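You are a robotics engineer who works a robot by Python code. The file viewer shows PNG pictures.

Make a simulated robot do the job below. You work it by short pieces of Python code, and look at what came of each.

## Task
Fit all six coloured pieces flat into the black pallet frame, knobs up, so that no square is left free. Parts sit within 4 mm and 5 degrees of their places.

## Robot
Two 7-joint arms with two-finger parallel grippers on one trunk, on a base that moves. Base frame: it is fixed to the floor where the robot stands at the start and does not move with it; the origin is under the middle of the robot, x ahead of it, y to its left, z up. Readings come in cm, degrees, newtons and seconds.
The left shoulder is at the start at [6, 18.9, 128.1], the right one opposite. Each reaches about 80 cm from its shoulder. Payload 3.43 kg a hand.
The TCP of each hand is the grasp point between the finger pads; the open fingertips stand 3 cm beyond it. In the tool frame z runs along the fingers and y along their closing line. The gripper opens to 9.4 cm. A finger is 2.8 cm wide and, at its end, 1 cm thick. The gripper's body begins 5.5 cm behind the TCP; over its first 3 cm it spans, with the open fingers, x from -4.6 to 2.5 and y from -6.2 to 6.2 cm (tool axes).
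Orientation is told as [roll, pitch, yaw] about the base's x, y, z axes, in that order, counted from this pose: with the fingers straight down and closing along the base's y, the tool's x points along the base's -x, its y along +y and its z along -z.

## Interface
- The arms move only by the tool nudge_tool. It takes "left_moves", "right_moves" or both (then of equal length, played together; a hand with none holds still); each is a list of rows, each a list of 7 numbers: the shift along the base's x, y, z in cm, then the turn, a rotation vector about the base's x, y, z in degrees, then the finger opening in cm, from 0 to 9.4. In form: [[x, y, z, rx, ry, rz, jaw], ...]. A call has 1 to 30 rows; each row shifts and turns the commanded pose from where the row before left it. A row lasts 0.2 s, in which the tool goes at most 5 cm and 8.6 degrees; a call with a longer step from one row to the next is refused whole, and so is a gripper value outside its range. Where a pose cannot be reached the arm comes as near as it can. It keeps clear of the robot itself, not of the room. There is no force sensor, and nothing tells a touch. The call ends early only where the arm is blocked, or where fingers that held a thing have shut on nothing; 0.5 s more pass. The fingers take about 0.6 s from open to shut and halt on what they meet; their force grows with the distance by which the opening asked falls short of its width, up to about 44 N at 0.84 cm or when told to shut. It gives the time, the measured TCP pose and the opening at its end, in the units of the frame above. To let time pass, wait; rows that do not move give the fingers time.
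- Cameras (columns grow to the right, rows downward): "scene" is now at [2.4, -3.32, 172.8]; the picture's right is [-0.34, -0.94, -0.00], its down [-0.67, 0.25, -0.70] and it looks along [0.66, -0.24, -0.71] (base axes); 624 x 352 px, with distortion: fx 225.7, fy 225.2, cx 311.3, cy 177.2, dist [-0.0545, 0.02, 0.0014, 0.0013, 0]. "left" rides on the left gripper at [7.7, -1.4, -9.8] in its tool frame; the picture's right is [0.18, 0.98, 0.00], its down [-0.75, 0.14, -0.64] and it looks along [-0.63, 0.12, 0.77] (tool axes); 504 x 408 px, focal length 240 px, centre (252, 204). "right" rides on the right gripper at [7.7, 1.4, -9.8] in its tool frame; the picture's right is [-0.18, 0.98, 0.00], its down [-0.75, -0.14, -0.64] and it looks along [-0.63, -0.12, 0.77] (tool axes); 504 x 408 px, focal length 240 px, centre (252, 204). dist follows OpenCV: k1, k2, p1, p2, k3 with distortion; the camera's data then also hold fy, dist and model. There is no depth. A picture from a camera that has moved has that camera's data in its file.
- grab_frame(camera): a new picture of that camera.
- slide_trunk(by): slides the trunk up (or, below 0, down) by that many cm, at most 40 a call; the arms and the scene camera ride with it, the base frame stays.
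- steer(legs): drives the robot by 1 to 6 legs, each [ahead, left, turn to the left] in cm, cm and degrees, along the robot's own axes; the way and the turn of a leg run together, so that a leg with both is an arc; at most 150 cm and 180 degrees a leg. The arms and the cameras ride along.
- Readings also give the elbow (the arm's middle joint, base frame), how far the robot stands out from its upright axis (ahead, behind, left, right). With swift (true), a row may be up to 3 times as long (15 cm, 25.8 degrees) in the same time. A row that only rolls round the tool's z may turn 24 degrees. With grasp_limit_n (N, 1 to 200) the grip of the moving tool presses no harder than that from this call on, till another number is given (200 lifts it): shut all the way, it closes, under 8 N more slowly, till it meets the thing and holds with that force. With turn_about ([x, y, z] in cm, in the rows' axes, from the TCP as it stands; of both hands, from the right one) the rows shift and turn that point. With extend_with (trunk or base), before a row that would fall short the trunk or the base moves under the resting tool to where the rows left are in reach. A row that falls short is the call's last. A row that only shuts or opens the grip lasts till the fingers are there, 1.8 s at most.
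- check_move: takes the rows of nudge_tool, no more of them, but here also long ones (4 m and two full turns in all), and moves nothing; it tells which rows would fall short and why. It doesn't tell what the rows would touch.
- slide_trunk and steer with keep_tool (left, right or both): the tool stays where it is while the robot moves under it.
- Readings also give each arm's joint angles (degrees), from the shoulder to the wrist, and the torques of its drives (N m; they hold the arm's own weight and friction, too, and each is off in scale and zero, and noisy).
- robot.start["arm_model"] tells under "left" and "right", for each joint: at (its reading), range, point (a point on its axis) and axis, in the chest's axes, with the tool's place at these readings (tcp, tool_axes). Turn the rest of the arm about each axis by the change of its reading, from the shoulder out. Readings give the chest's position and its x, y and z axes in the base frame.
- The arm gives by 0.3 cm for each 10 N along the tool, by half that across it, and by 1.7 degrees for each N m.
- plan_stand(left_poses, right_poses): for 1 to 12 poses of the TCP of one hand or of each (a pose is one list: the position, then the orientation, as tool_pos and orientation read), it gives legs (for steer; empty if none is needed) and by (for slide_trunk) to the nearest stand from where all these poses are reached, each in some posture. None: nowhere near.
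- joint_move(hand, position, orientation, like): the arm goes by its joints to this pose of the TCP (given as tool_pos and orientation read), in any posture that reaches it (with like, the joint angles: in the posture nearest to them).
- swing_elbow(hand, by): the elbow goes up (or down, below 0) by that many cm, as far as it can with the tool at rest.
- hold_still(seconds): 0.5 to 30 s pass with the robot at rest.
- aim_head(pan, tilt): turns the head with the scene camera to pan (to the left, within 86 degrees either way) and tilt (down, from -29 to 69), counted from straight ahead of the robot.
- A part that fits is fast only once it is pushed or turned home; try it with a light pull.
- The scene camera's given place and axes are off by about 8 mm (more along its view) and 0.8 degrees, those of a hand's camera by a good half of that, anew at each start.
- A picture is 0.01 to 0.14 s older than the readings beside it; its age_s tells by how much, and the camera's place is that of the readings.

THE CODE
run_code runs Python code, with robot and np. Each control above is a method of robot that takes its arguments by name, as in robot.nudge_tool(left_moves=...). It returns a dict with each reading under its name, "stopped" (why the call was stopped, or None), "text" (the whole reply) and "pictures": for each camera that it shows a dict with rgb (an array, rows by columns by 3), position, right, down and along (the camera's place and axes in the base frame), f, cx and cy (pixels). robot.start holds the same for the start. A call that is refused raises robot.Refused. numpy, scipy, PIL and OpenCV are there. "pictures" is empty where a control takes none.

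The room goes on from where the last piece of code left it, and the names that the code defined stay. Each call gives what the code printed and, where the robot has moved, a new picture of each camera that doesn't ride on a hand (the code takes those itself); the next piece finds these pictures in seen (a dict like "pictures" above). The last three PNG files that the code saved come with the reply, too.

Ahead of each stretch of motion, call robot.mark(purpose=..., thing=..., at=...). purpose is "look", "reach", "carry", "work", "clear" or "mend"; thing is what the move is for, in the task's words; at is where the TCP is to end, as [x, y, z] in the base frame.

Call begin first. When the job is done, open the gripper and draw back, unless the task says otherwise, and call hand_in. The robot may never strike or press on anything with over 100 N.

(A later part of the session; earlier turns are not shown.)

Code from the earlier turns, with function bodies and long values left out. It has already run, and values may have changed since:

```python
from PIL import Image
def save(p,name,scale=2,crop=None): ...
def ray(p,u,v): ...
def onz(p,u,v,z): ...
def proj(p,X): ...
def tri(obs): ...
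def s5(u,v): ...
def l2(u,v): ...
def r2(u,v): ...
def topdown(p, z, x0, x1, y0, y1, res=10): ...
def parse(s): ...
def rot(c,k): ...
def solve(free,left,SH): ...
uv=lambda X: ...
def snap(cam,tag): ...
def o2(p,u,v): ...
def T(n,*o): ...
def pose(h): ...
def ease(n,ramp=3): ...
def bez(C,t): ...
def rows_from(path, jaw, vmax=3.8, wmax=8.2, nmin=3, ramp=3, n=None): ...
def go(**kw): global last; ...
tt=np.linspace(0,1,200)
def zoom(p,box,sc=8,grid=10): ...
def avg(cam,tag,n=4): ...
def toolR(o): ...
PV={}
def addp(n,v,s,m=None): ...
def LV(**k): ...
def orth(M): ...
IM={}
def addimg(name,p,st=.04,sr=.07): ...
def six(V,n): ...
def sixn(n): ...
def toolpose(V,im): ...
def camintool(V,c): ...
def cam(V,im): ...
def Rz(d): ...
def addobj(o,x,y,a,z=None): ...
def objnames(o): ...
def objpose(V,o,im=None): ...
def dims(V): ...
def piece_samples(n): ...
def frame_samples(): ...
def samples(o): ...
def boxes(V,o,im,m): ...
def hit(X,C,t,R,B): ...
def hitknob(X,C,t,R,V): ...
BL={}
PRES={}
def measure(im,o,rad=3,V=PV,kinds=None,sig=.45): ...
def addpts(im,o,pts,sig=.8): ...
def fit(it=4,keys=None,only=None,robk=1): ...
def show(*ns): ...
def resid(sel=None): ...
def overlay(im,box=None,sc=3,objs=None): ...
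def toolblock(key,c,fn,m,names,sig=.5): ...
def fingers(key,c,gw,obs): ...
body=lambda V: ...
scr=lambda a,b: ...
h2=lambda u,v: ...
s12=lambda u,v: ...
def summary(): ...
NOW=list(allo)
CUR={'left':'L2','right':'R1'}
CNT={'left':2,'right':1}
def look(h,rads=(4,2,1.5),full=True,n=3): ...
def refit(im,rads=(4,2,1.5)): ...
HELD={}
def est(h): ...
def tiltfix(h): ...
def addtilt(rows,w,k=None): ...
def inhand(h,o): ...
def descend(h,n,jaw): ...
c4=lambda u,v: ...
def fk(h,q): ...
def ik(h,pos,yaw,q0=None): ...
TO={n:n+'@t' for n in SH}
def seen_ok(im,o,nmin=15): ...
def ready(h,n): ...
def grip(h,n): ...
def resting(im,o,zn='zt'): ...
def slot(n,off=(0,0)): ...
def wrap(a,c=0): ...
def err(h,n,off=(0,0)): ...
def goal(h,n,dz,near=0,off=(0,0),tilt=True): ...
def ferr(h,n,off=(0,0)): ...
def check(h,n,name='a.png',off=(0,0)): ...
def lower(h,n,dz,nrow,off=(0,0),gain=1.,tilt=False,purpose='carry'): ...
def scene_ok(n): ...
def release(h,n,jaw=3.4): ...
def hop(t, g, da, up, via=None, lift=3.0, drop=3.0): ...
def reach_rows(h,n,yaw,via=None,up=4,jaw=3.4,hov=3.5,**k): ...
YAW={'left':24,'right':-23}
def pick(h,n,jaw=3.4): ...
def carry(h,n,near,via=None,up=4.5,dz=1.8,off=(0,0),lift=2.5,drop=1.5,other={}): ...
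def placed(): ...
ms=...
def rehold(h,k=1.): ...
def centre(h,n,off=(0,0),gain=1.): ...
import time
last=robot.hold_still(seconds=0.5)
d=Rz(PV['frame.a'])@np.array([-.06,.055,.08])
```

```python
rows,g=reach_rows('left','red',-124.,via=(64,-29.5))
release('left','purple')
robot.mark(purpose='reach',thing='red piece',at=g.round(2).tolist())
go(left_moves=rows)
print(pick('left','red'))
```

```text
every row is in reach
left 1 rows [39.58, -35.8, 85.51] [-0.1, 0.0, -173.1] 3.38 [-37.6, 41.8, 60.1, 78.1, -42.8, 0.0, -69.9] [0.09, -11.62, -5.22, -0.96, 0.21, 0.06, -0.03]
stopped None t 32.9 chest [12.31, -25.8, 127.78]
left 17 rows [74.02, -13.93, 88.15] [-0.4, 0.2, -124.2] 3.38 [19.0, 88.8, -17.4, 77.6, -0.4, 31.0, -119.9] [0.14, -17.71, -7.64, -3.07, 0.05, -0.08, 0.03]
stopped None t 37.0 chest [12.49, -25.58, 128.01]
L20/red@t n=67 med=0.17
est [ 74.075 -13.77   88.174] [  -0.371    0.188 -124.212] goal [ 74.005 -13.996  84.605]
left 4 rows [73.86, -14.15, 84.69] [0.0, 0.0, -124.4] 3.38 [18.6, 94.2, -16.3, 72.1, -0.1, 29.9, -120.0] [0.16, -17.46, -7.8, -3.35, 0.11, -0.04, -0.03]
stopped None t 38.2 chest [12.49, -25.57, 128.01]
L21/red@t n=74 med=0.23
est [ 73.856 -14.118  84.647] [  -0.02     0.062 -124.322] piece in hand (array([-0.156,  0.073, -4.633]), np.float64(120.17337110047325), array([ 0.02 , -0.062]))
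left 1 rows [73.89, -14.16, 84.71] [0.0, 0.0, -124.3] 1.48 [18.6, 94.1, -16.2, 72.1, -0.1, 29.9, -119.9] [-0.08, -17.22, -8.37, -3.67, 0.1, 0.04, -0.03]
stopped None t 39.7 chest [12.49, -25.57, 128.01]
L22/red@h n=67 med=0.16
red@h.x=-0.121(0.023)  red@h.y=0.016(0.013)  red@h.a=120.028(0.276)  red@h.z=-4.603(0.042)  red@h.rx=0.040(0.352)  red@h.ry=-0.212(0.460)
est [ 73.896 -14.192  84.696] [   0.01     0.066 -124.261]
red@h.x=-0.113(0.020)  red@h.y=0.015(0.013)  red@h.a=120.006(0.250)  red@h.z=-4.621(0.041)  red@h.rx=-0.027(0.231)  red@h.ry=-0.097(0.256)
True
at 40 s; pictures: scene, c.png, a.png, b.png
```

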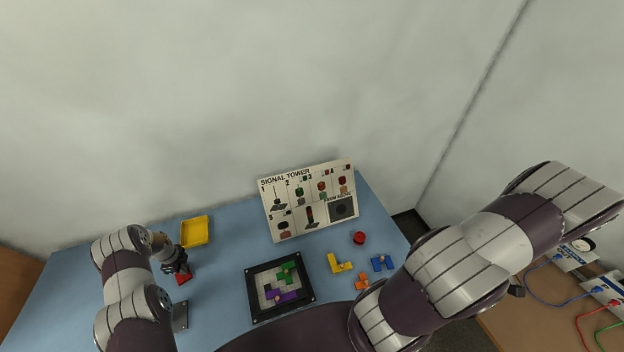

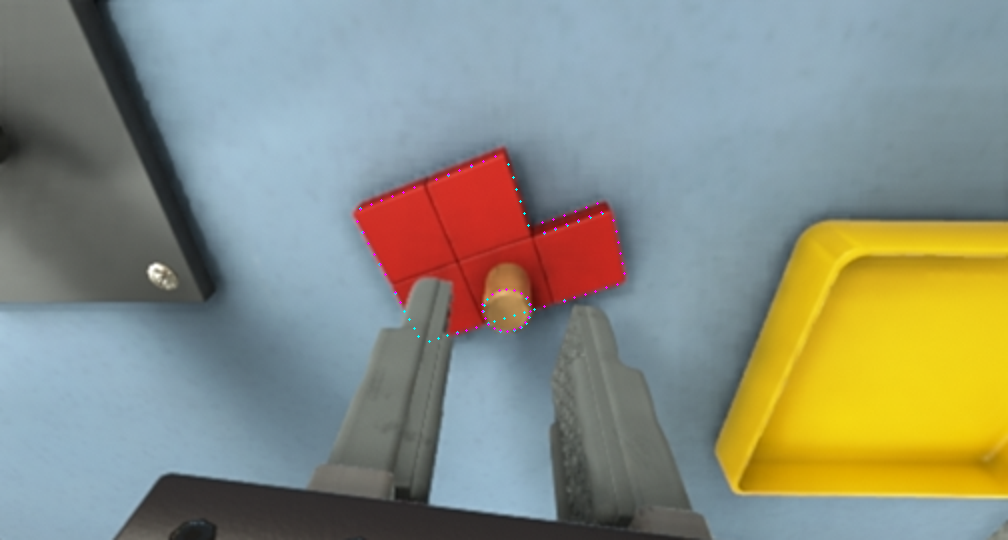

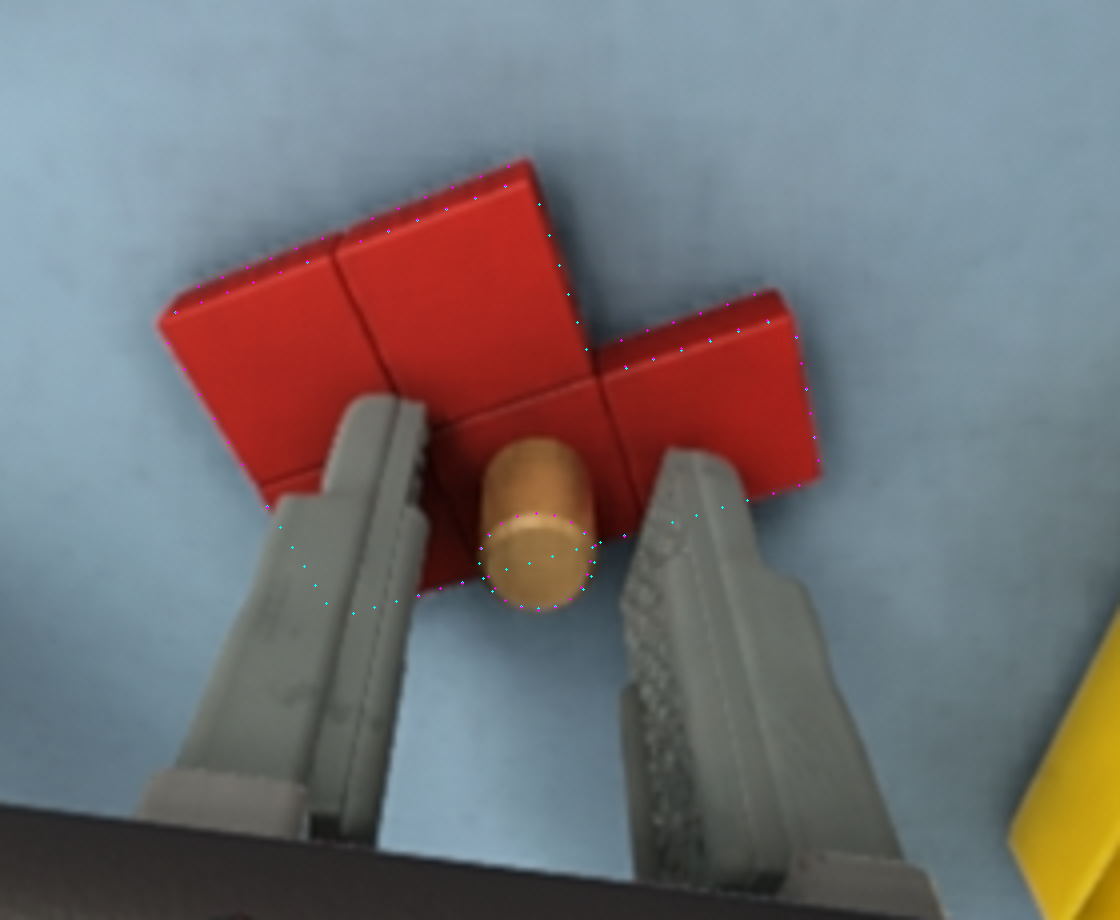

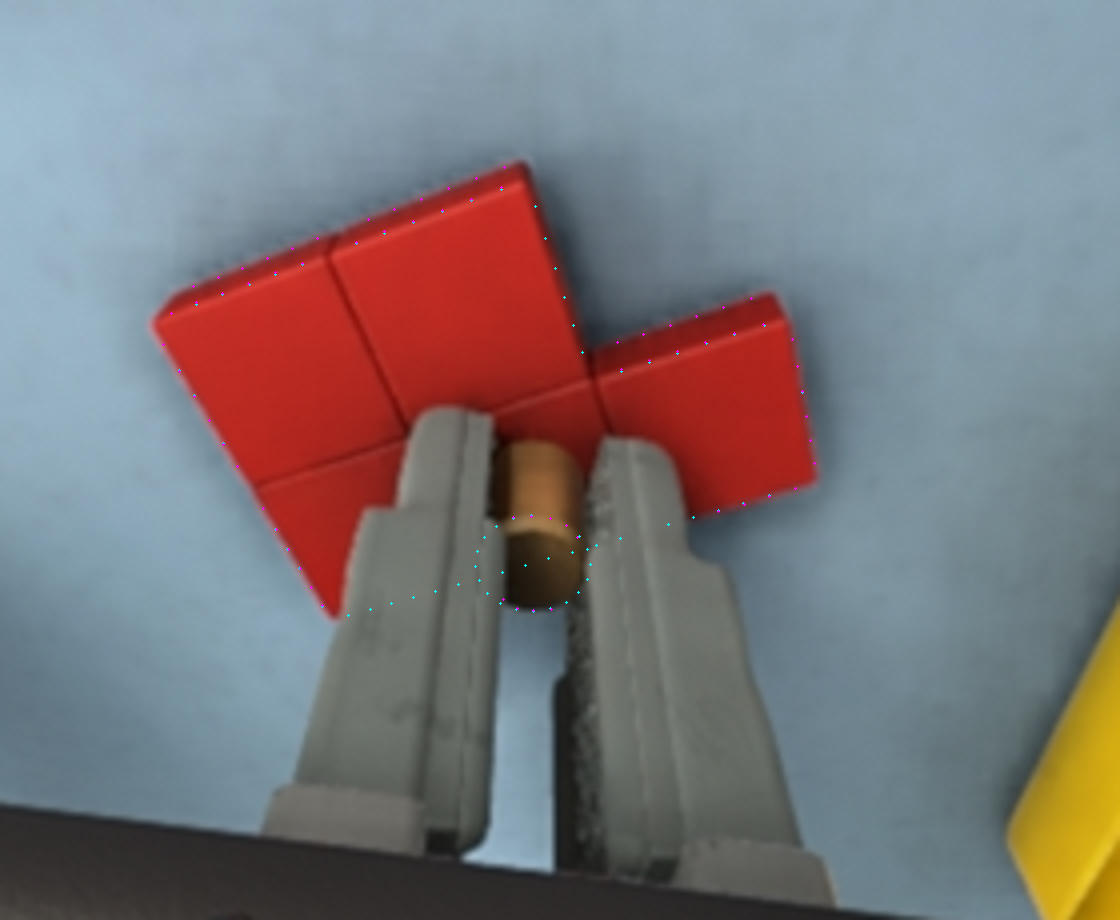

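```python
t,e=est('left');g,da,w=goal('left','red',1.8,161)
Pth=hop(t,g,da,4.5,(68,-32),2.5,1.5)
cl=min(np.linalg.norm(r[:2]+(Rz(e[2]+r[3])@np.array([-8.5,-1.5,0]))[:2]-[61,-2.6]) for r in Pth);print('camera to tower axis',cl)
assert cl>9.5
ok,e=carry('left','red',161,via=(68,-32));placed()
```

```text
camera to tower axis 12.179054232867369
every row is in reach goal [ 49.531 -33.815  87.204] 37.10347893447559 24
left 24 rows [49.48, -33.66, 87.17] [0.2, 0.0, 36.9] 1.48 [-20.6, 69.0, 4.8, 108.3, -2.0, -2.0, 82.3] [0.87, -13.6, -5.54, -0.36, 0.22, -0.05, -0.02]
stopped None t 45.2 chest [12.47, -25.7, 128.1]
L23/frame n=67 med=0.07; L23/purple@p n=28 med=0.14; L23/red@h23 n=56 med=0.29
est [ 49.561 -33.607  87.176] [ 0.237 -0.027 36.93 ]
to go (frame axes) [ 0.048 -0.233 -1.828] -0.0 [-0.183 -0.057]
red@h23.x=-0.097(0.020)  red@h23.y=0.011(0.012)  red@h23.a=120.189(0.212)  red@h23.z=-4.575(0.041)  red@h23.rx=-0.057(0.163)  red@h23.ry=-0.038(0.355)
green@p [ 0.033 -0.042] 0.25 sd 0.015
purple@p [0.022 0.087] 0.07 sd 0.02
at 45 s; pictures: scene, a.png
```

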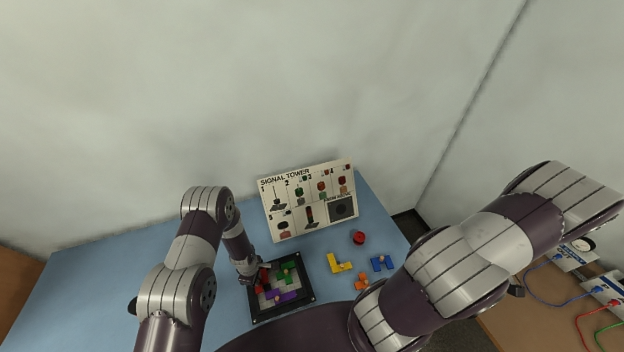

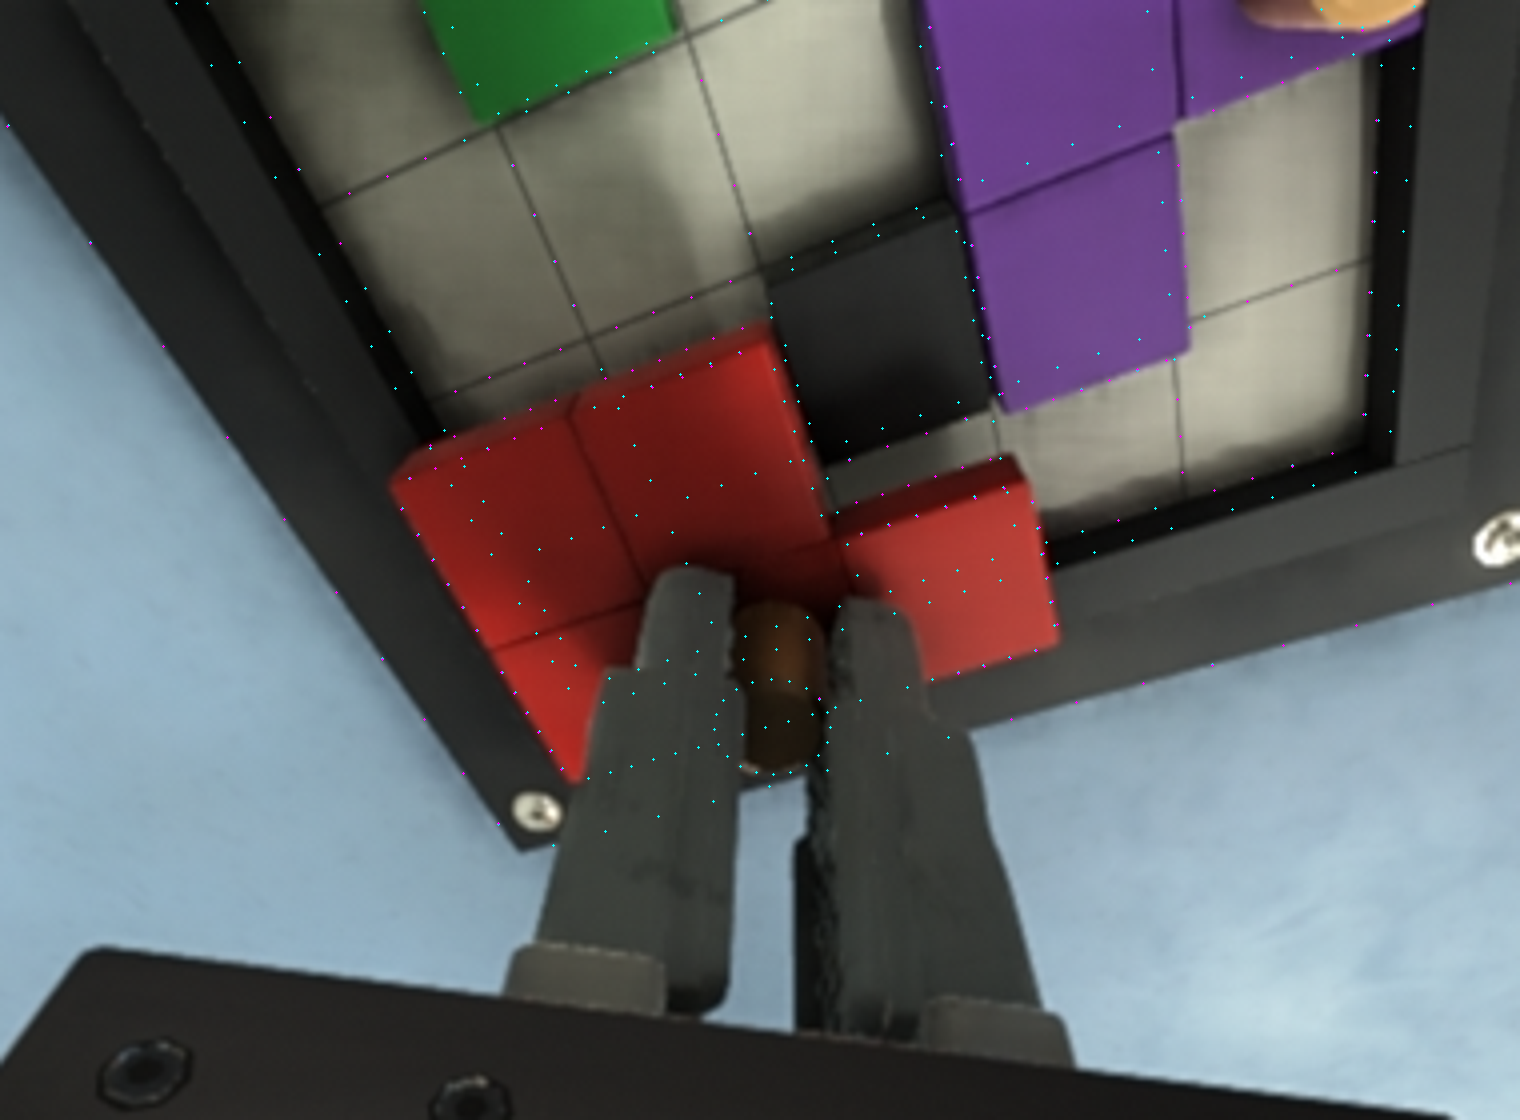

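```python
lower('left','red',1.15,2,gain=.9)
ok,e=check('left','red')
if ok and np.abs(e[0][:2]).max()<.06 and abs(e[1])<.5:
    lower('left','red',0.04,3,gain=.4);ok,e=check('left','red','b.png')
placed()
```

```text
goal [ 49.514 -33.84   86.498] 36.927139004471286
left 2 rows [49.6, -34.03, 86.33] [0.2, 0.1, 37.0] 1.48 [-20.9, 70.7, 4.2, 107.1, -4.6, -1.8, 85.3] [0.35, -14.24, -5.61, -0.56, 0.06, -0.1, 0.01]
stopped None t 45.8 chest [12.49, -25.7, 128.1]
L24/frame n=54 med=0.13; L24/green@p n=9 med=1.58; L24/purple@p n=32 med=0.27; L24/red@h24 n=48 med=0.19
est [ 49.603 -33.981  86.463] [ 0.257  0.073 36.968]
to go (frame axes) [-0.12   0.114 -1.131] -0.13 [-0.274  0.013]
red@h24.x=-0.112(0.020)  red@h24.y=0.013(0.012)  red@h24.a=120.279(0.198)  red@h24.z=-4.551(0.040)  red@h24.rx=-0.046(0.153)  red@h24.ry=-0.248(0.388)
green@p [ 0.031 -0.005] 0.33 sd 0.014
purple@p [0.019 0.081] -0.1 sd 0.016
at 46 s; pictures: scene, a.png
```

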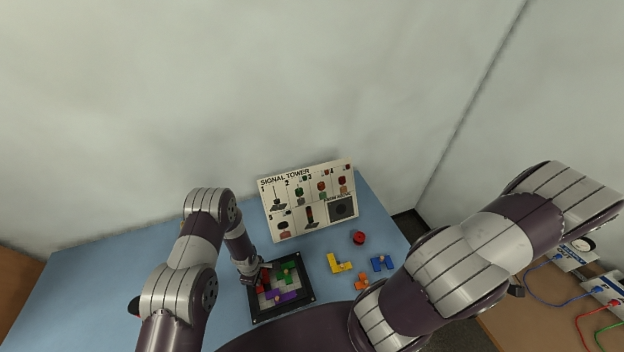

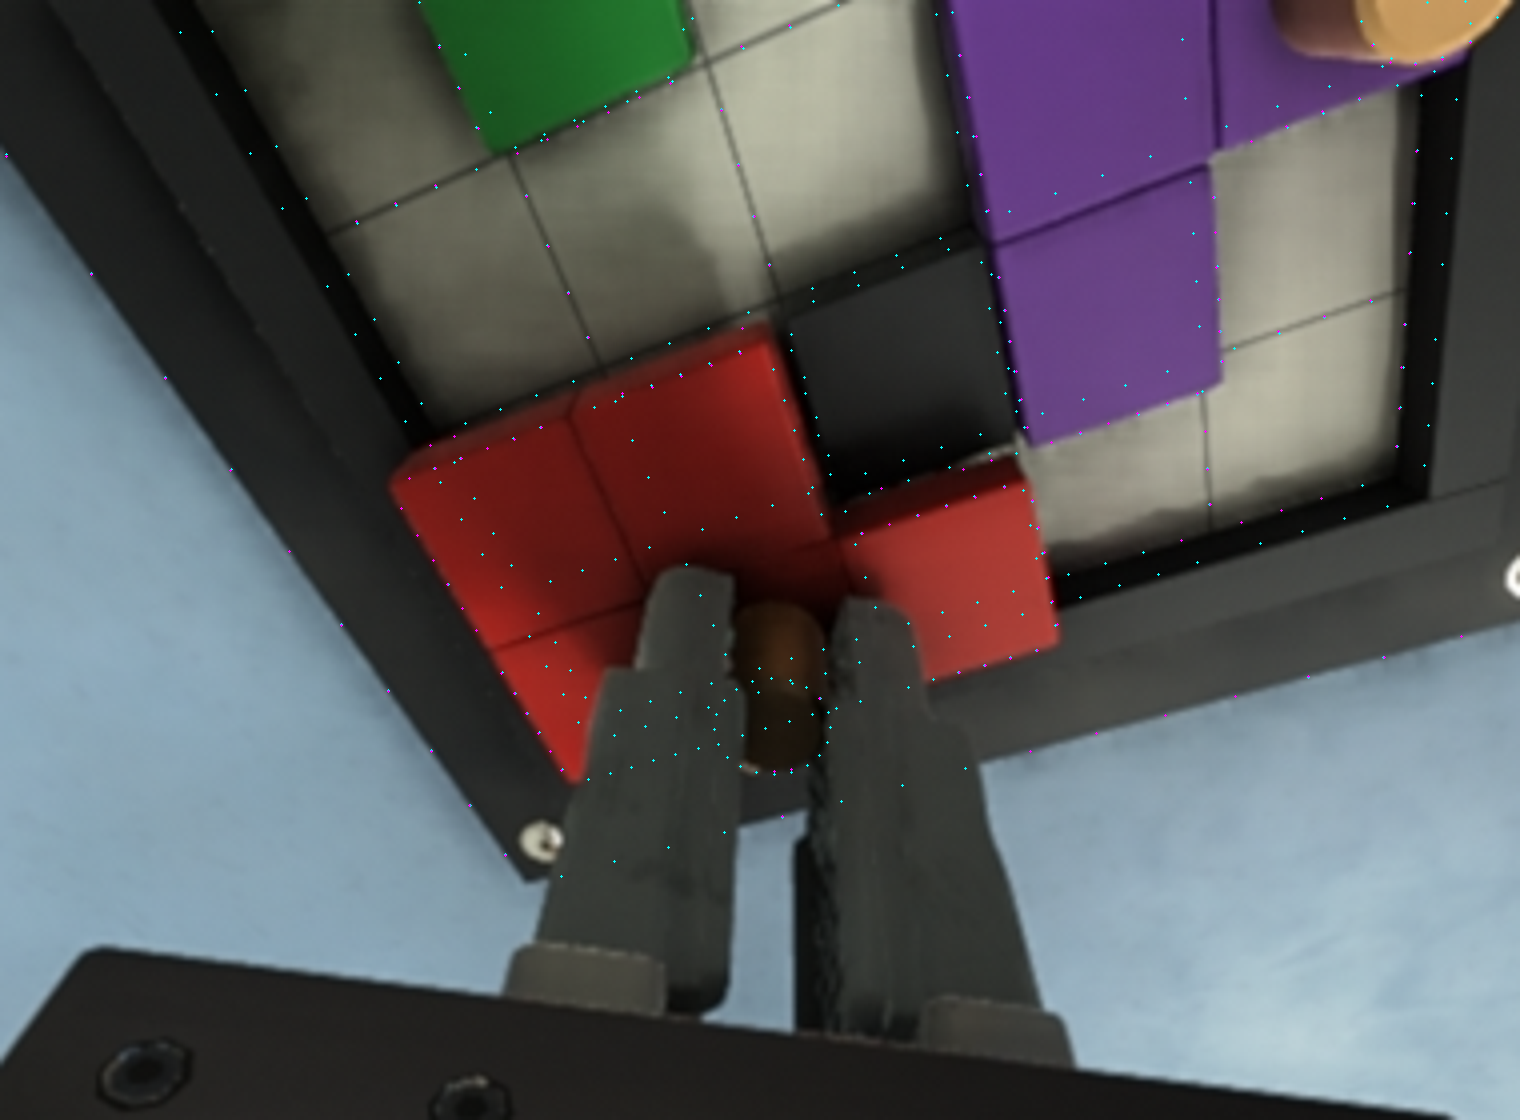

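```python
BL.pop(('L24','green@p'));fit(1)
def align(h,n,dz,off=(0,0),gain=.85,extra=(0,0)):
    t,e=est(h);g,da,w=goal(h,n,dz,0,off,False);d=g-t;d[:2]=d[:2]*gain+extra;print('shift',d,da)
    go(**{h+'_moves':[[float(d[0]),float(d[1]),float(d[2]*.6),0,0,float(da*.7),0.],[0,0,float(d[2]*.4),0,0,0,0.],[0,0,0,0,0,0,0.]]})
    return check(h,n,off=off)
ok,e=align('left','red',1.0)
if ok and np.abs(e[0][:2]).max()<.06 and abs(e[1])<.5:
    lower('left','red',0.04,4,gain=.4);ok,e=check('left','red','b.png')
placed()
```

```text
shift [-0.06   0.112 -0.132] -0.17056837418996906
left 3 rows [49.64, -33.97, 86.23] [0.2, 0.1, 36.9] 1.48 [-20.9, 70.9, 4.2, 107.1, -5.2, -2.1, 85.8] [0.06, -14.2, -5.55, -0.73, 0.03, -0.04, 0.05]
stopped None t 46.5 chest [12.49, -25.69, 128.1]
L25/frame n=54 med=0.11; L25/green@p n=9 med=0.25; L25/purple@p n=32 med=0.24; L25/red@h25 n=48 med=0.19
est [ 49.544 -33.895  86.302] [ 0.257  0.146 36.89 ]
to go (frame axes) [-0.015  0.078 -0.998] -0.1 [-0.335  0.055]
red@h25.x=-0.124(0.020)  red@h25.y=0.014(0.012)  red@h25.a=120.319(0.198)  red@h25.z=-4.533(0.040)  red@h25.rx=-0.022(0.151)  red@h25.ry=-0.391(0.410)
green@p [ 0.032 -0.023] 0.25 sd 0.014
purple@p [0.018 0.092] -0.1 sd 0.015
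at 47 s; pictures: scene, a.png
```

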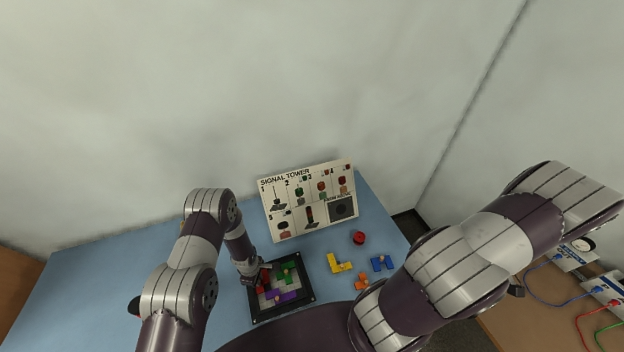

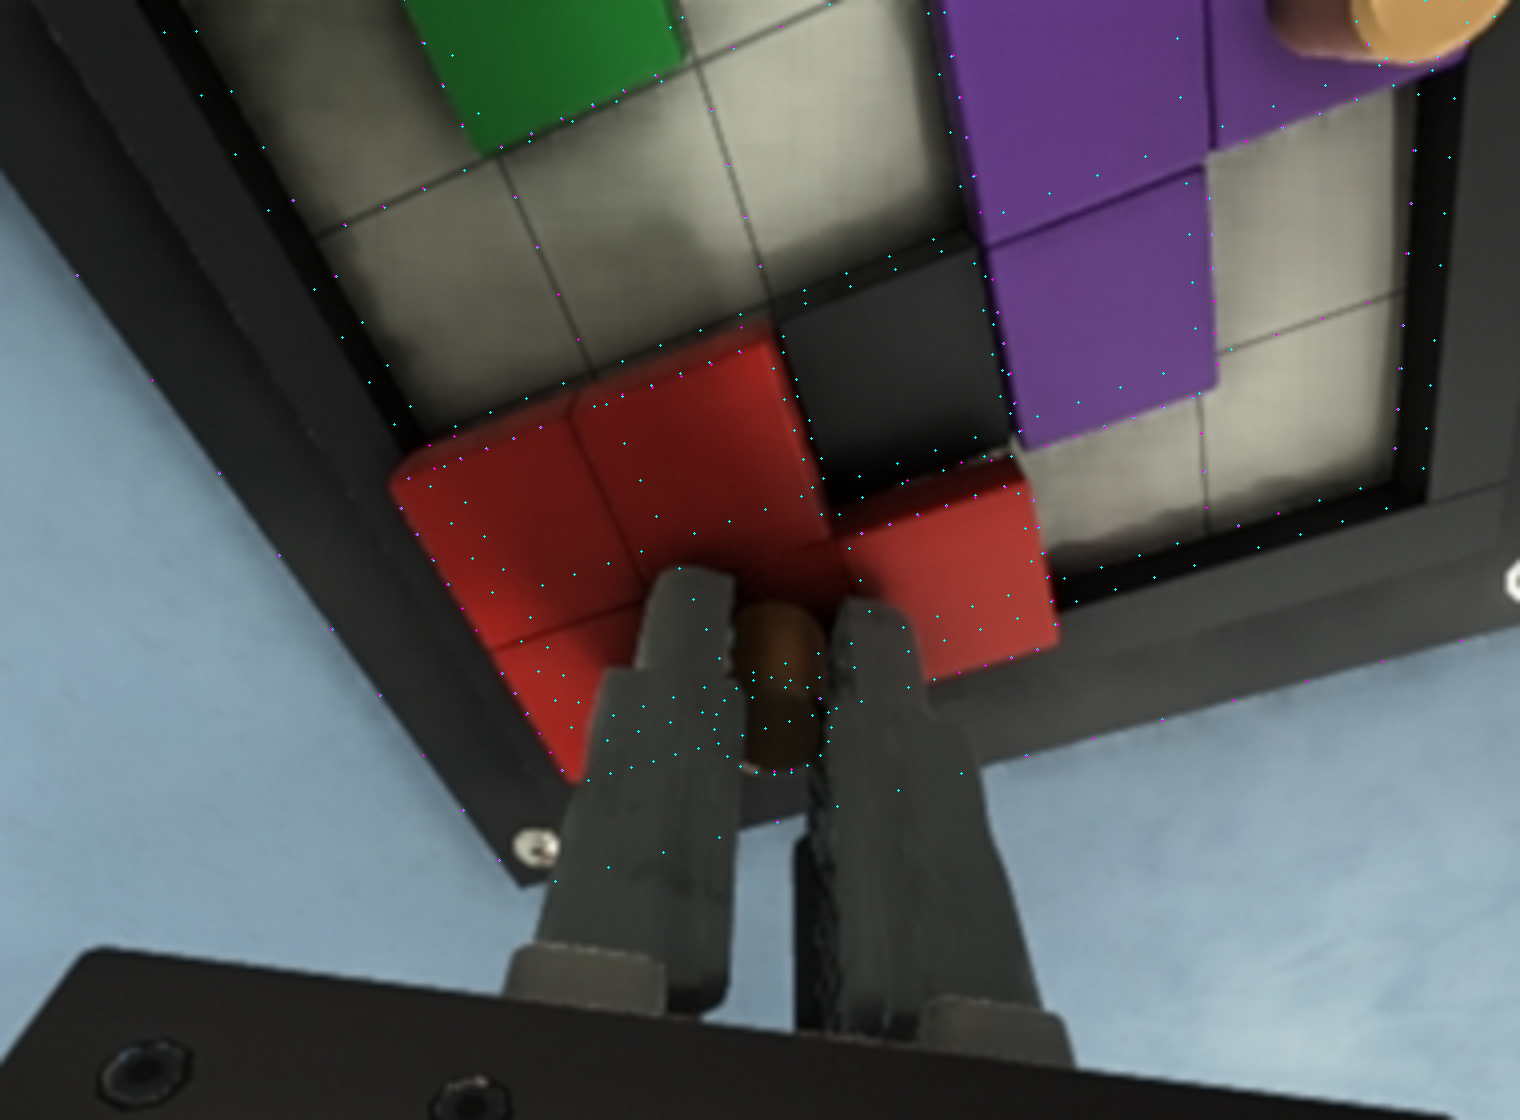

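```python
ms2=ms.replace("    def f(V):\n        t,R=objpose(V,o,im);return ((proj(cam(V,im),(A@dims(V))@R.T+t)-m)*n).sum(1)",
"    bn=f'b.{im}.{o}';bc='bc.'+IM[im]['cam']+o.split('@')[0];bm=np.isin(K,['top','bot','wtop','wbot','plate'])*1.\n    if bn not in PV: addp(bn,0,.2)\n    if bc not in PV: addp(bc,0,.25)\n    def f(V):\n        t,R=objpose(V,o,im);return ((proj(cam(V,im),(A@dims(V))@R.T+t)-m)*n).sum(1)+bm*(V[bn]+V[bc])").replace("sixn(c)+[c+'.f'],m=m","sixn(c)+[c+'.f',bn,bc],m=m")
assert ms2.count('bn')>3;exec(ms2)
for im in ('L16','L17'): PRES[im]=[]
def remeasure():
    for im in IM:
        if IM[im]['cam']!='scene':
            for o in PRES[im]: measure(im,o,1.5)
    fit(3)
for k in BL:
    if k[0]=='link': BL[k]['sg']=.4;BL[k]['rob']=10
remeasure();summary();placed();e=ferr('left','red');print(e);show(*objnames(HELD['left']));show(*objnames('red@h'));show(*[n for n in PV if n.startswith('bc.')])
for im in ('L22','L23','L24','L25'): show(*sixn(im))
if np.abs(e[0][:2]).max()<.09:
    t,_=est('left');g,da,w=goal('left','red',.05,0,(0,0),False);d=g-t;print(d)
    go(left_moves=[[float(d[0]*.8),float(d[1]*.8),-.05,0,0,0,0.]]+[[0,0,float((d[2]+.05)*f),0,0,0,0.] for f in (.15,.35,.35,.15)])
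    ok,e=check('left','red');placed()
```

```text
left.t0=-0.226(0.021)  left.t1=0.071(0.013)  left.t2=0.225(0.043)  left.r0=0.471(0.030)  left.r1=-0.206(0.045)  left.r2=-0.155(0.043)  left.f=-0.000(0.001)
right.t0=0.996(0.028)  right.t1=-0.567(0.015)  right.t2=-0.608(0.046)  right.r0=-0.200(0.053)  right.r1=-0.382(0.067)  right.r2=-0.358(0.071)  right.f=-0.002(0.002)
p=2.798(0.004)  g=0.054(0.006)  h=1.112(0.011)  kr=0.794(0.004)  kh=2.127(0.009)  cw=-0.005(0.013)  hw=0.831(0.039)  gb=-0.003(0.017)  PA=10.487(0.022)  PB=12.005(0.024)  SA=9.384(0.053)  SB=10.903(0.049)  sz=0.073(0.080)  pz=-0.108(0.028)
zt=80.003(0.040)  zf=80.778(0.040)  frame.x=44.131(0.012)  frame.y=-39.228(0.012)  frame.a=-22.890(0.048)
green@p [ 0.03  -0.018] 0.25 sd 0.014
purple@p [0.018 0.096] 0.01 sd 0.015
(array([-0.021,  0.06 , -0.944]), np.float64(-0.08), array([-0.195, -0.116]))
red@h25.x=-0.106(0.019)  red@h25.y=0.016(0.010)  red@h25.a=120.290(0.158)  red@h25.z=-4.581(0.042)  red@h25.rx=-0.029(0.119)  red@h25.ry=-0.168(0.277)
red@h.x=-0.125(0.019)  red@h.y=0.017(0.010)  red@h.a=120.176(0.162)  red@h.z=-4.585(0.042)  red@h.rx=0.003(0.125)  red@h.ry=-0.174(0.228)
bc.leftframe=-0.152(0.154)  bc.leftred=-0.014(0.104)  bc.leftpurple=-0.053(0.110)  bc.leftgreen=-0.096(0.101)  bc.leftyellow=0.123(0.104)  bc.rightframe=-0.025(0.197)  bc.rightyellow=-0.019(0.145)  bc.rightorange=-0.045(0.142)  bc.rightblue=0.037(0.159)
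L22.t0=0.000(0.040)  L22.t1=0.000(0.040)  L22.t2=-0.086(0.027)  L22.r0=0.005(0.069)  L22.r1=-0.002(0.069)  L22.r2=-0.000(0.070)
L23.t0=0.039(0.016)  L23.t1=-0.018(0.017)  L23.t2=0.021(0.020)  L23.r0=0.003(0.063)  L23.r1=-0.002(0.063)  L23.r2=-0.004(0.049)
L24.t0=0.013(0.016)  L24.t1=0.018(0.016)  L24.t2=0.050(0.018)  L24.r0=0.041(0.061)  L24.r1=0.025(0.061)  L24.r2=-0.005(0.048)
L25.t0=-0.078(0.016)  L25.t1=-0.025(0.016)  L25.t2=0.004(0.018)  L25.r0=0.023(0.061)  L25.r1=0.018(0.061)  L25.r2=0.026(0.048)
[ 0.004  0.063 -0.894]
left 5 rows [49.44, -33.88, 85.3] [0.2, 0.2, 37.0] 1.48 [-21.0, 72.4, 4.5, 105.7, -4.4, -2.5, 85.2] [0.15, -13.99, -5.49, -0.1, 0.16, 0.02, 0.0]
stopped None t 47.8 chest [12.5, -25.68, 128.1]
L26/frame n=58 med=0.12; L26/green@p n=9 med=0.30; L26/purple@p n=33 med=0.25; L26/red@h26 n=52 med=0.29
est [ 49.485 -33.835  85.375] [ 0.29   0.209 36.955]
to go (frame axes) [ 0.066  0.057 -0.007] -0.15 [-0.299 -0.075]
red@h26.x=-0.128(0.021)  red@h26.y=0.013(0.012)  red@h26.a=120.307(0.199)  red@h26.z=-4.585(0.042)  red@h26.rx=-0.006(0.147)  red@h26.ry=-0.329(0.355)
green@p [ 0.03  -0.011] 0.26 sd 0.014
purple@p [0.014 0.094] 0.06 sd 0.014
at 48 s; pictures: scene, a.png
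```

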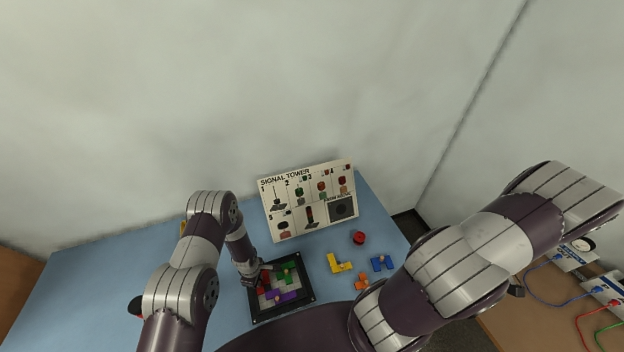

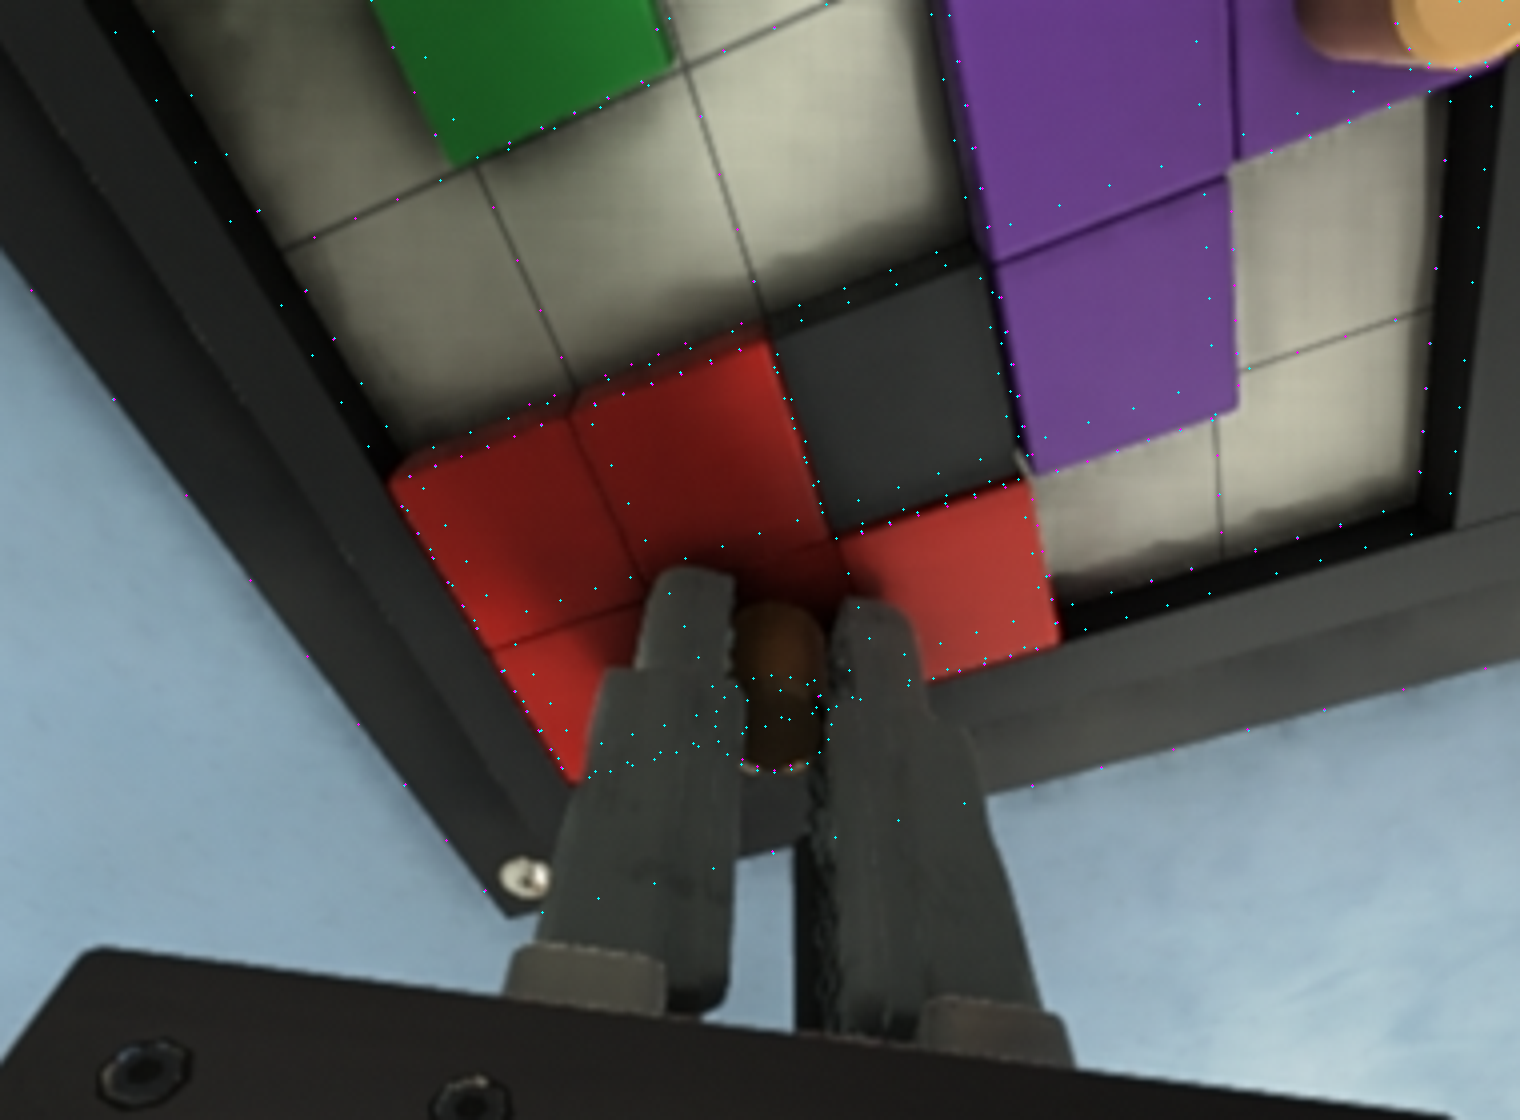

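```python
def snug(h,n,a,b,z=.04):
    d=Rz(PV['frame.a'])@np.array([a,b,z]);robot.mark(purpose='work',thing=n+' piece',at=(est(h)[0]+d).round(2).tolist())
    go(**{h+'_moves':[[float(d[0]),float(d[1]),float(d[2]),0,0,0,0.],[0,0,0,0,0,0,0.],[0,0,0,0,0,0,0.]]})
    return check(h,n,'d.png')
ok,e=snug('left','red',.15,.16)
# plan (no motion): left hand clears, right hand goes to yellow
for n,ps in (('yellow',(-75,22)),('orange',(20,-63)),('blue',(-60,40))):
    o=TO[n];print(n,wrap(slot(n)[1]-PV[o+'.a']),ik('right',np.array([PV[o+'.x'],PV[o+'.y'],84.6]),ps[0]),ik('right',slot(n)[0]+[0,0,4.6],ps[1]))
```

```text
left 3 rows [49.65, -33.82, 85.49] [0.2, 0.3, 36.9] 1.48 [-20.6, 72.4, 4.4, 105.7, -5.1, -2.4, 85.5] [0.55, -14.15, -5.44, -0.92, 0.21, 0.04, -0.1]
stopped None t 48.6 chest [12.49, -25.69, 128.1]
L27/frame n=57 med=0.14; L27/green@p n=9 med=0.23; L27/purple@p n=30 med=0.20; L27/red@h27 n=51 med=0.18
est [ 49.656 -33.744  85.421] [ 0.26   0.2   36.902]
to go (frame axes) [-0.064 -0.104 -0.052] -0.12 [-0.364  0.065]
red@h27.x=-0.115(0.020)  red@h27.y=0.014(0.011)  red@h27.a=120.330(0.199)  red@h27.z=-4.583(0.042)  red@h27.rx=-0.007(0.151)  red@h27.ry=-0.470(0.384)
yellow 94.16454911128983 (array([15.7, 47.1, 54.5, 83.8, -0. , -5.4, 36.4]), np.float64(0.003)) (array([-22. ,  49.1,  48.8,  82.1,  30.4,   0. , -53.3]), np.float64(0.0))
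orange -83.59554296381566 (array([ 37.8,  42.9,  62.7,  88.6,  -0.1, -14.2, -80.6]), np.float64(0.0)) (array([-48. ,  66.8,  15.9,  97.2,  85.9,  -0. ,   2.3]), np.float64(0.001))
blue 100.81417237943458 (array([45.8, 53.9, 44.5, 76.8,  0.3,  4.9, -9. ]), np.float64(0.003)) (array([-32.4,  56. ,  40.4,  72.6,   0. ,  10.9, -30.5]), np.float64(0.001))
at 49 s; pictures: scene, d.png
```

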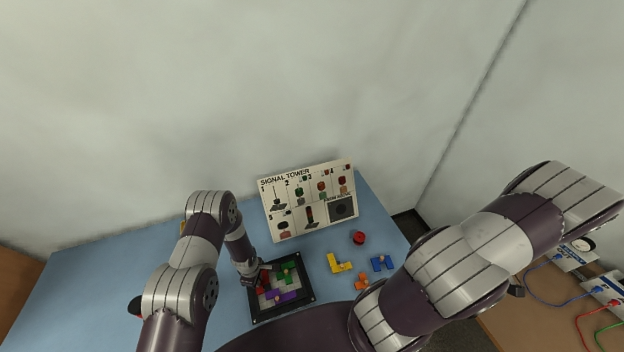

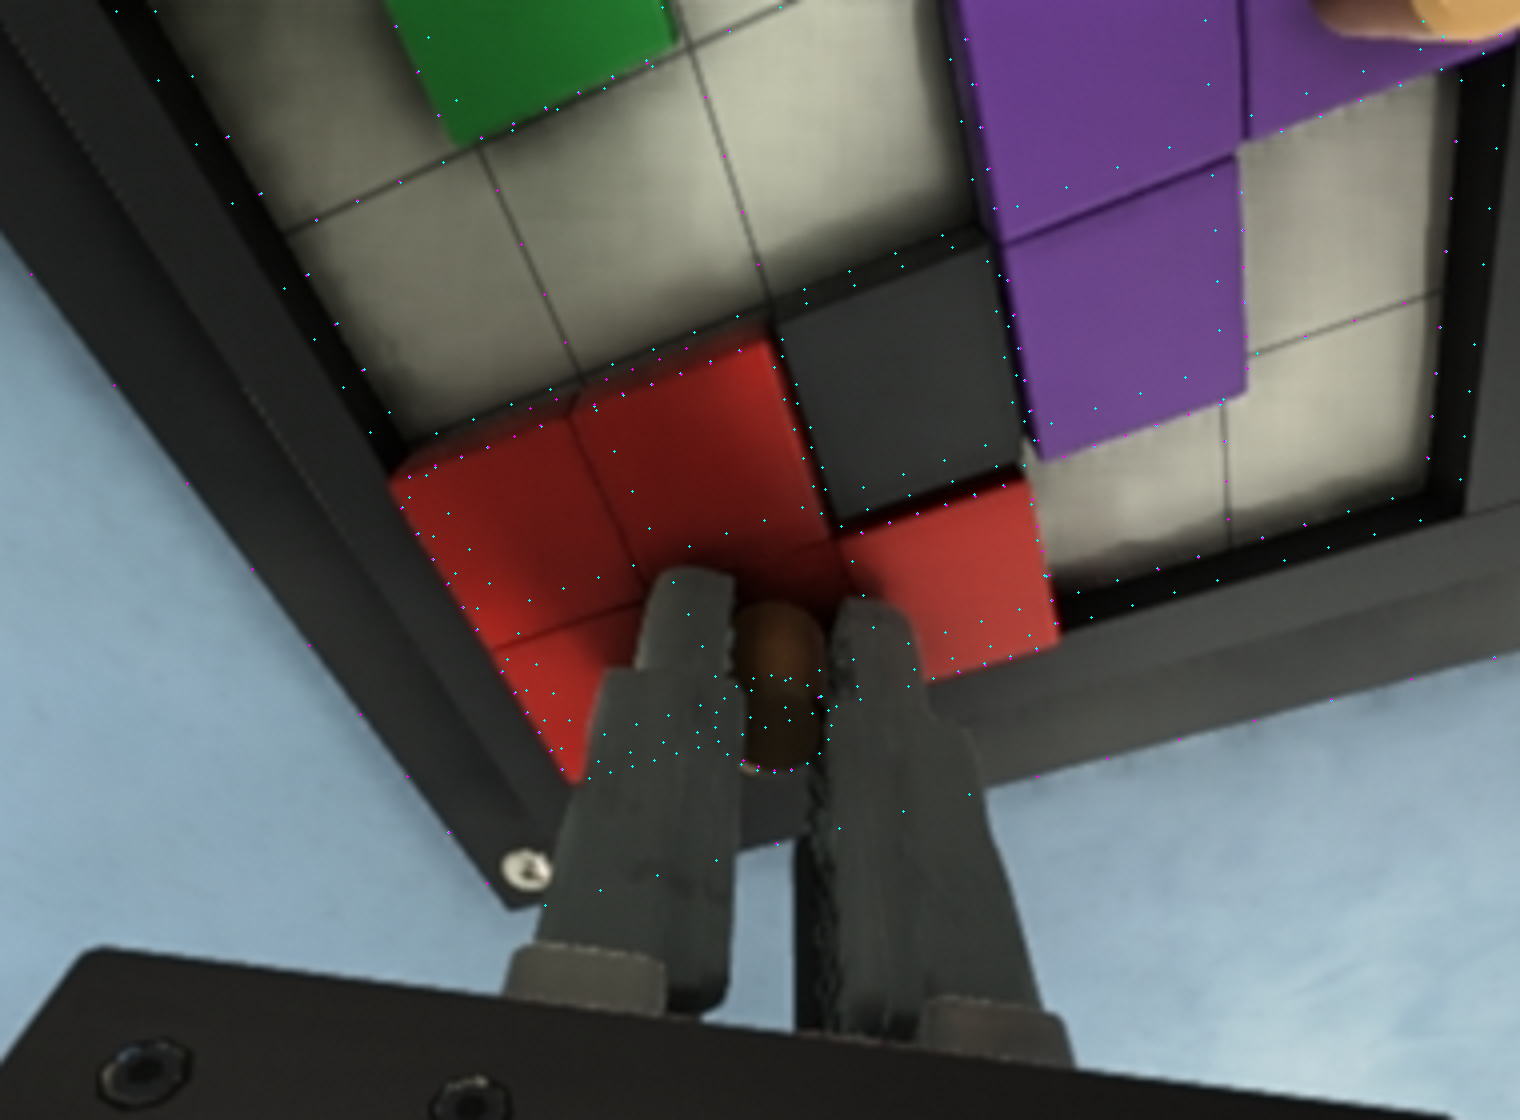

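```python
release('left','red')
R1b=snap('right','');addimg('R2',R1b);CNT['right']=2;CUR['right']='R2';PRES['R2']=[o for o in NOW];refit('R2',(2,1.5))
tl,el=est('left');tr,er=est('right');o=TO['yellow'];g=np.array([PV[o+'.x'],PV[o+'.y'],PV['zt']+4.6])
s=np.linspace(0,1,20)[:,None];Z=np.array([0,0,1.,0]);a=np.array([*tl,0.])
pl=np.vstack([(a+3*s*Z)[:-1],bez([a+3*Z,a+12*Z,[46,-20,104,-40],[44,-9,105,-40-el[2]]],tt)])
pr=bez([[*tr,0],[16,-71,103,(-72-er[2])/2],[g[0],g[1],97,-72-er[2]],[g[0],g[1],g[2]+4,-72-er[2]]],tt)
n=max(len(rows_from(pl,3.4)),len(rows_from(pr,3.4)))
rl=rows_from(pl,3.4,n=n);rr=rows_from(pr,np.interp(tt,[0,.6,1],[9.4,3.4,3.4]),n=n)
c=robot.check_move(left_moves=rl,right_moves=rr)['text'];print(c);assert 'every row' in c
robot.mark(purpose='reach',thing='yellow piece',at=g.round(2).tolist())
go(left_moves=rl,right_moves=rr);YAW['left']=-40;YAW['right']=-72
im=look('left');placed();Image.fromarray(overlay(im,(0,60,260,270),sc=5)).save('a.png')
im=look('right');Image.fromarray(overlay(im,sc=3)).save('b.png');print(est('right'),g)
Image.fromarray(zoom(IM[im],(200,135,340,225),9)).save('c.png')
```

```text
left 1 rows [49.69, -33.78, 85.52] [0.3, 0.2, 37.0] 3.39 [-20.5, 72.3, 4.5, 105.7, -4.8, -2.2, 85.1] [0.32, -14.25, -5.42, -0.72, 0.13, 0.01, -0.05]
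stopped None t 49.2 chest [12.48, -25.69, 128.1]
R2/yellow@t n=113 med=0.21; R2/orange@t n=75 med=0.17; R2/blue@t n=29 med=0.13
left hand would fall short: row 11, 12, 13, 14, 15 (row 11: the arm would meet the robot's body; short by 1.0 cm and 3.0 degrees; another posture of the arm reaches the last pose; with extend_with the robot looks for a place from which the rows are in reach)
Traceback (most recent call last):
  File "code34", line 10, in <module>
    c=robot.check_move(left_moves=rl,right_moves=rr)['text'];print(c);assert 'every row' in c
                                                                             ^^^^^^^^^^^^^^^^
AssertionError
at 49 s; pictures: scene
```

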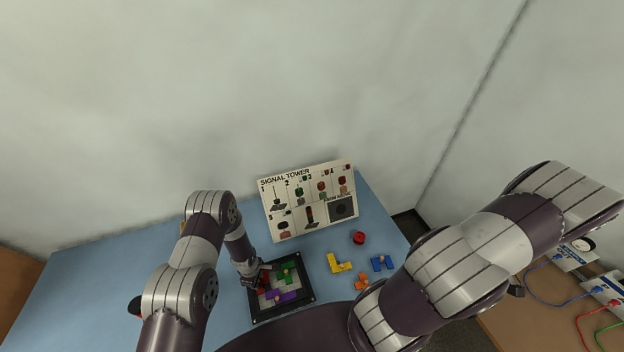

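```python
pl=np.vstack([(a+3*s*Z)[:-1],bez([a+3*Z,a+12*Z,[54,-25,102,-55],[57.5,-19,104,-60-el[2]]],tt)])
n=max(len(rows_from(pl,3.4)),len(rows_from(pr,3.4)))
rl=rows_from(pl,3.4,n=n);rr=rows_from(pr,np.interp(tt,[0,.6,1],[9.4,3.4,3.4]),n=n)
c=robot.check_move(left_moves=rl,right_moves=rr)['text'];print(c);assert 'every row' in c
robot.mark(purpose='reach',thing='yellow piece',at=g.round(2).tolist())
go(left_moves=rl,right_moves=rr);YAW['left']=-60;YAW['right']=-72
im=look('left');placed();Image.fromarray(overlay(im,(0,60,260,270),sc=5)).save('a.png')
im=look('right');Image.fromarray(overlay(im,sc=3)).save('b.png');print(est('right'),g)
Image.fromarray(zoom(IM[im],(200,135,340,225),9)).save('c.png')
```

```text
every row is in reach
left 17 rows [57.5, -19.04, 103.96] [-0.1, 0.3, -60.0] 3.39 [7.9, 43.7, -7.0, 129.1, -0.3, 14.4, -44.7] [0.12, -12.43, -5.62, -2.39, 0.11, 0.08, 0.06]
right 17 rows [32.16, -62.13, 88.73] [0.0, -0.1, -71.8] 3.42 [15.5, 26.4, 72.9, 77.7, 1.6, 2.8, 31.8] [-1.52, -11.53, -8.23, 0.03, 0.24, 0.18, -0.09]
stopped None t 53.8 chest [12.65, -25.7, 127.85]
L28/frame n=101 med=0.13; L28/yellow@t n=30 med=0.15; L28/green@p n=86 med=0.27; L28/purple@p n=90 med=0.27; L28/red@p n=73 med=0.23
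green@p [ 0.03  -0.007] 0.25 sd 0.013
purple@p [0.012 0.091] 0.17 sd 0.013
red@p [0.066 0.118] 0.77 sd 0.023
R3/yellow@t n=76 med=0.11; R3/orange@t n=65 med=0.13; R3/blue@t n=81 med=0.13
(array([ 32.081, -62.175,  88.699]), array([  0.072,  -0.054, -71.822])) [ 32.08  -62.274  84.604]
at 54 s; pictures: scene, a.png, b.png, c.png
```

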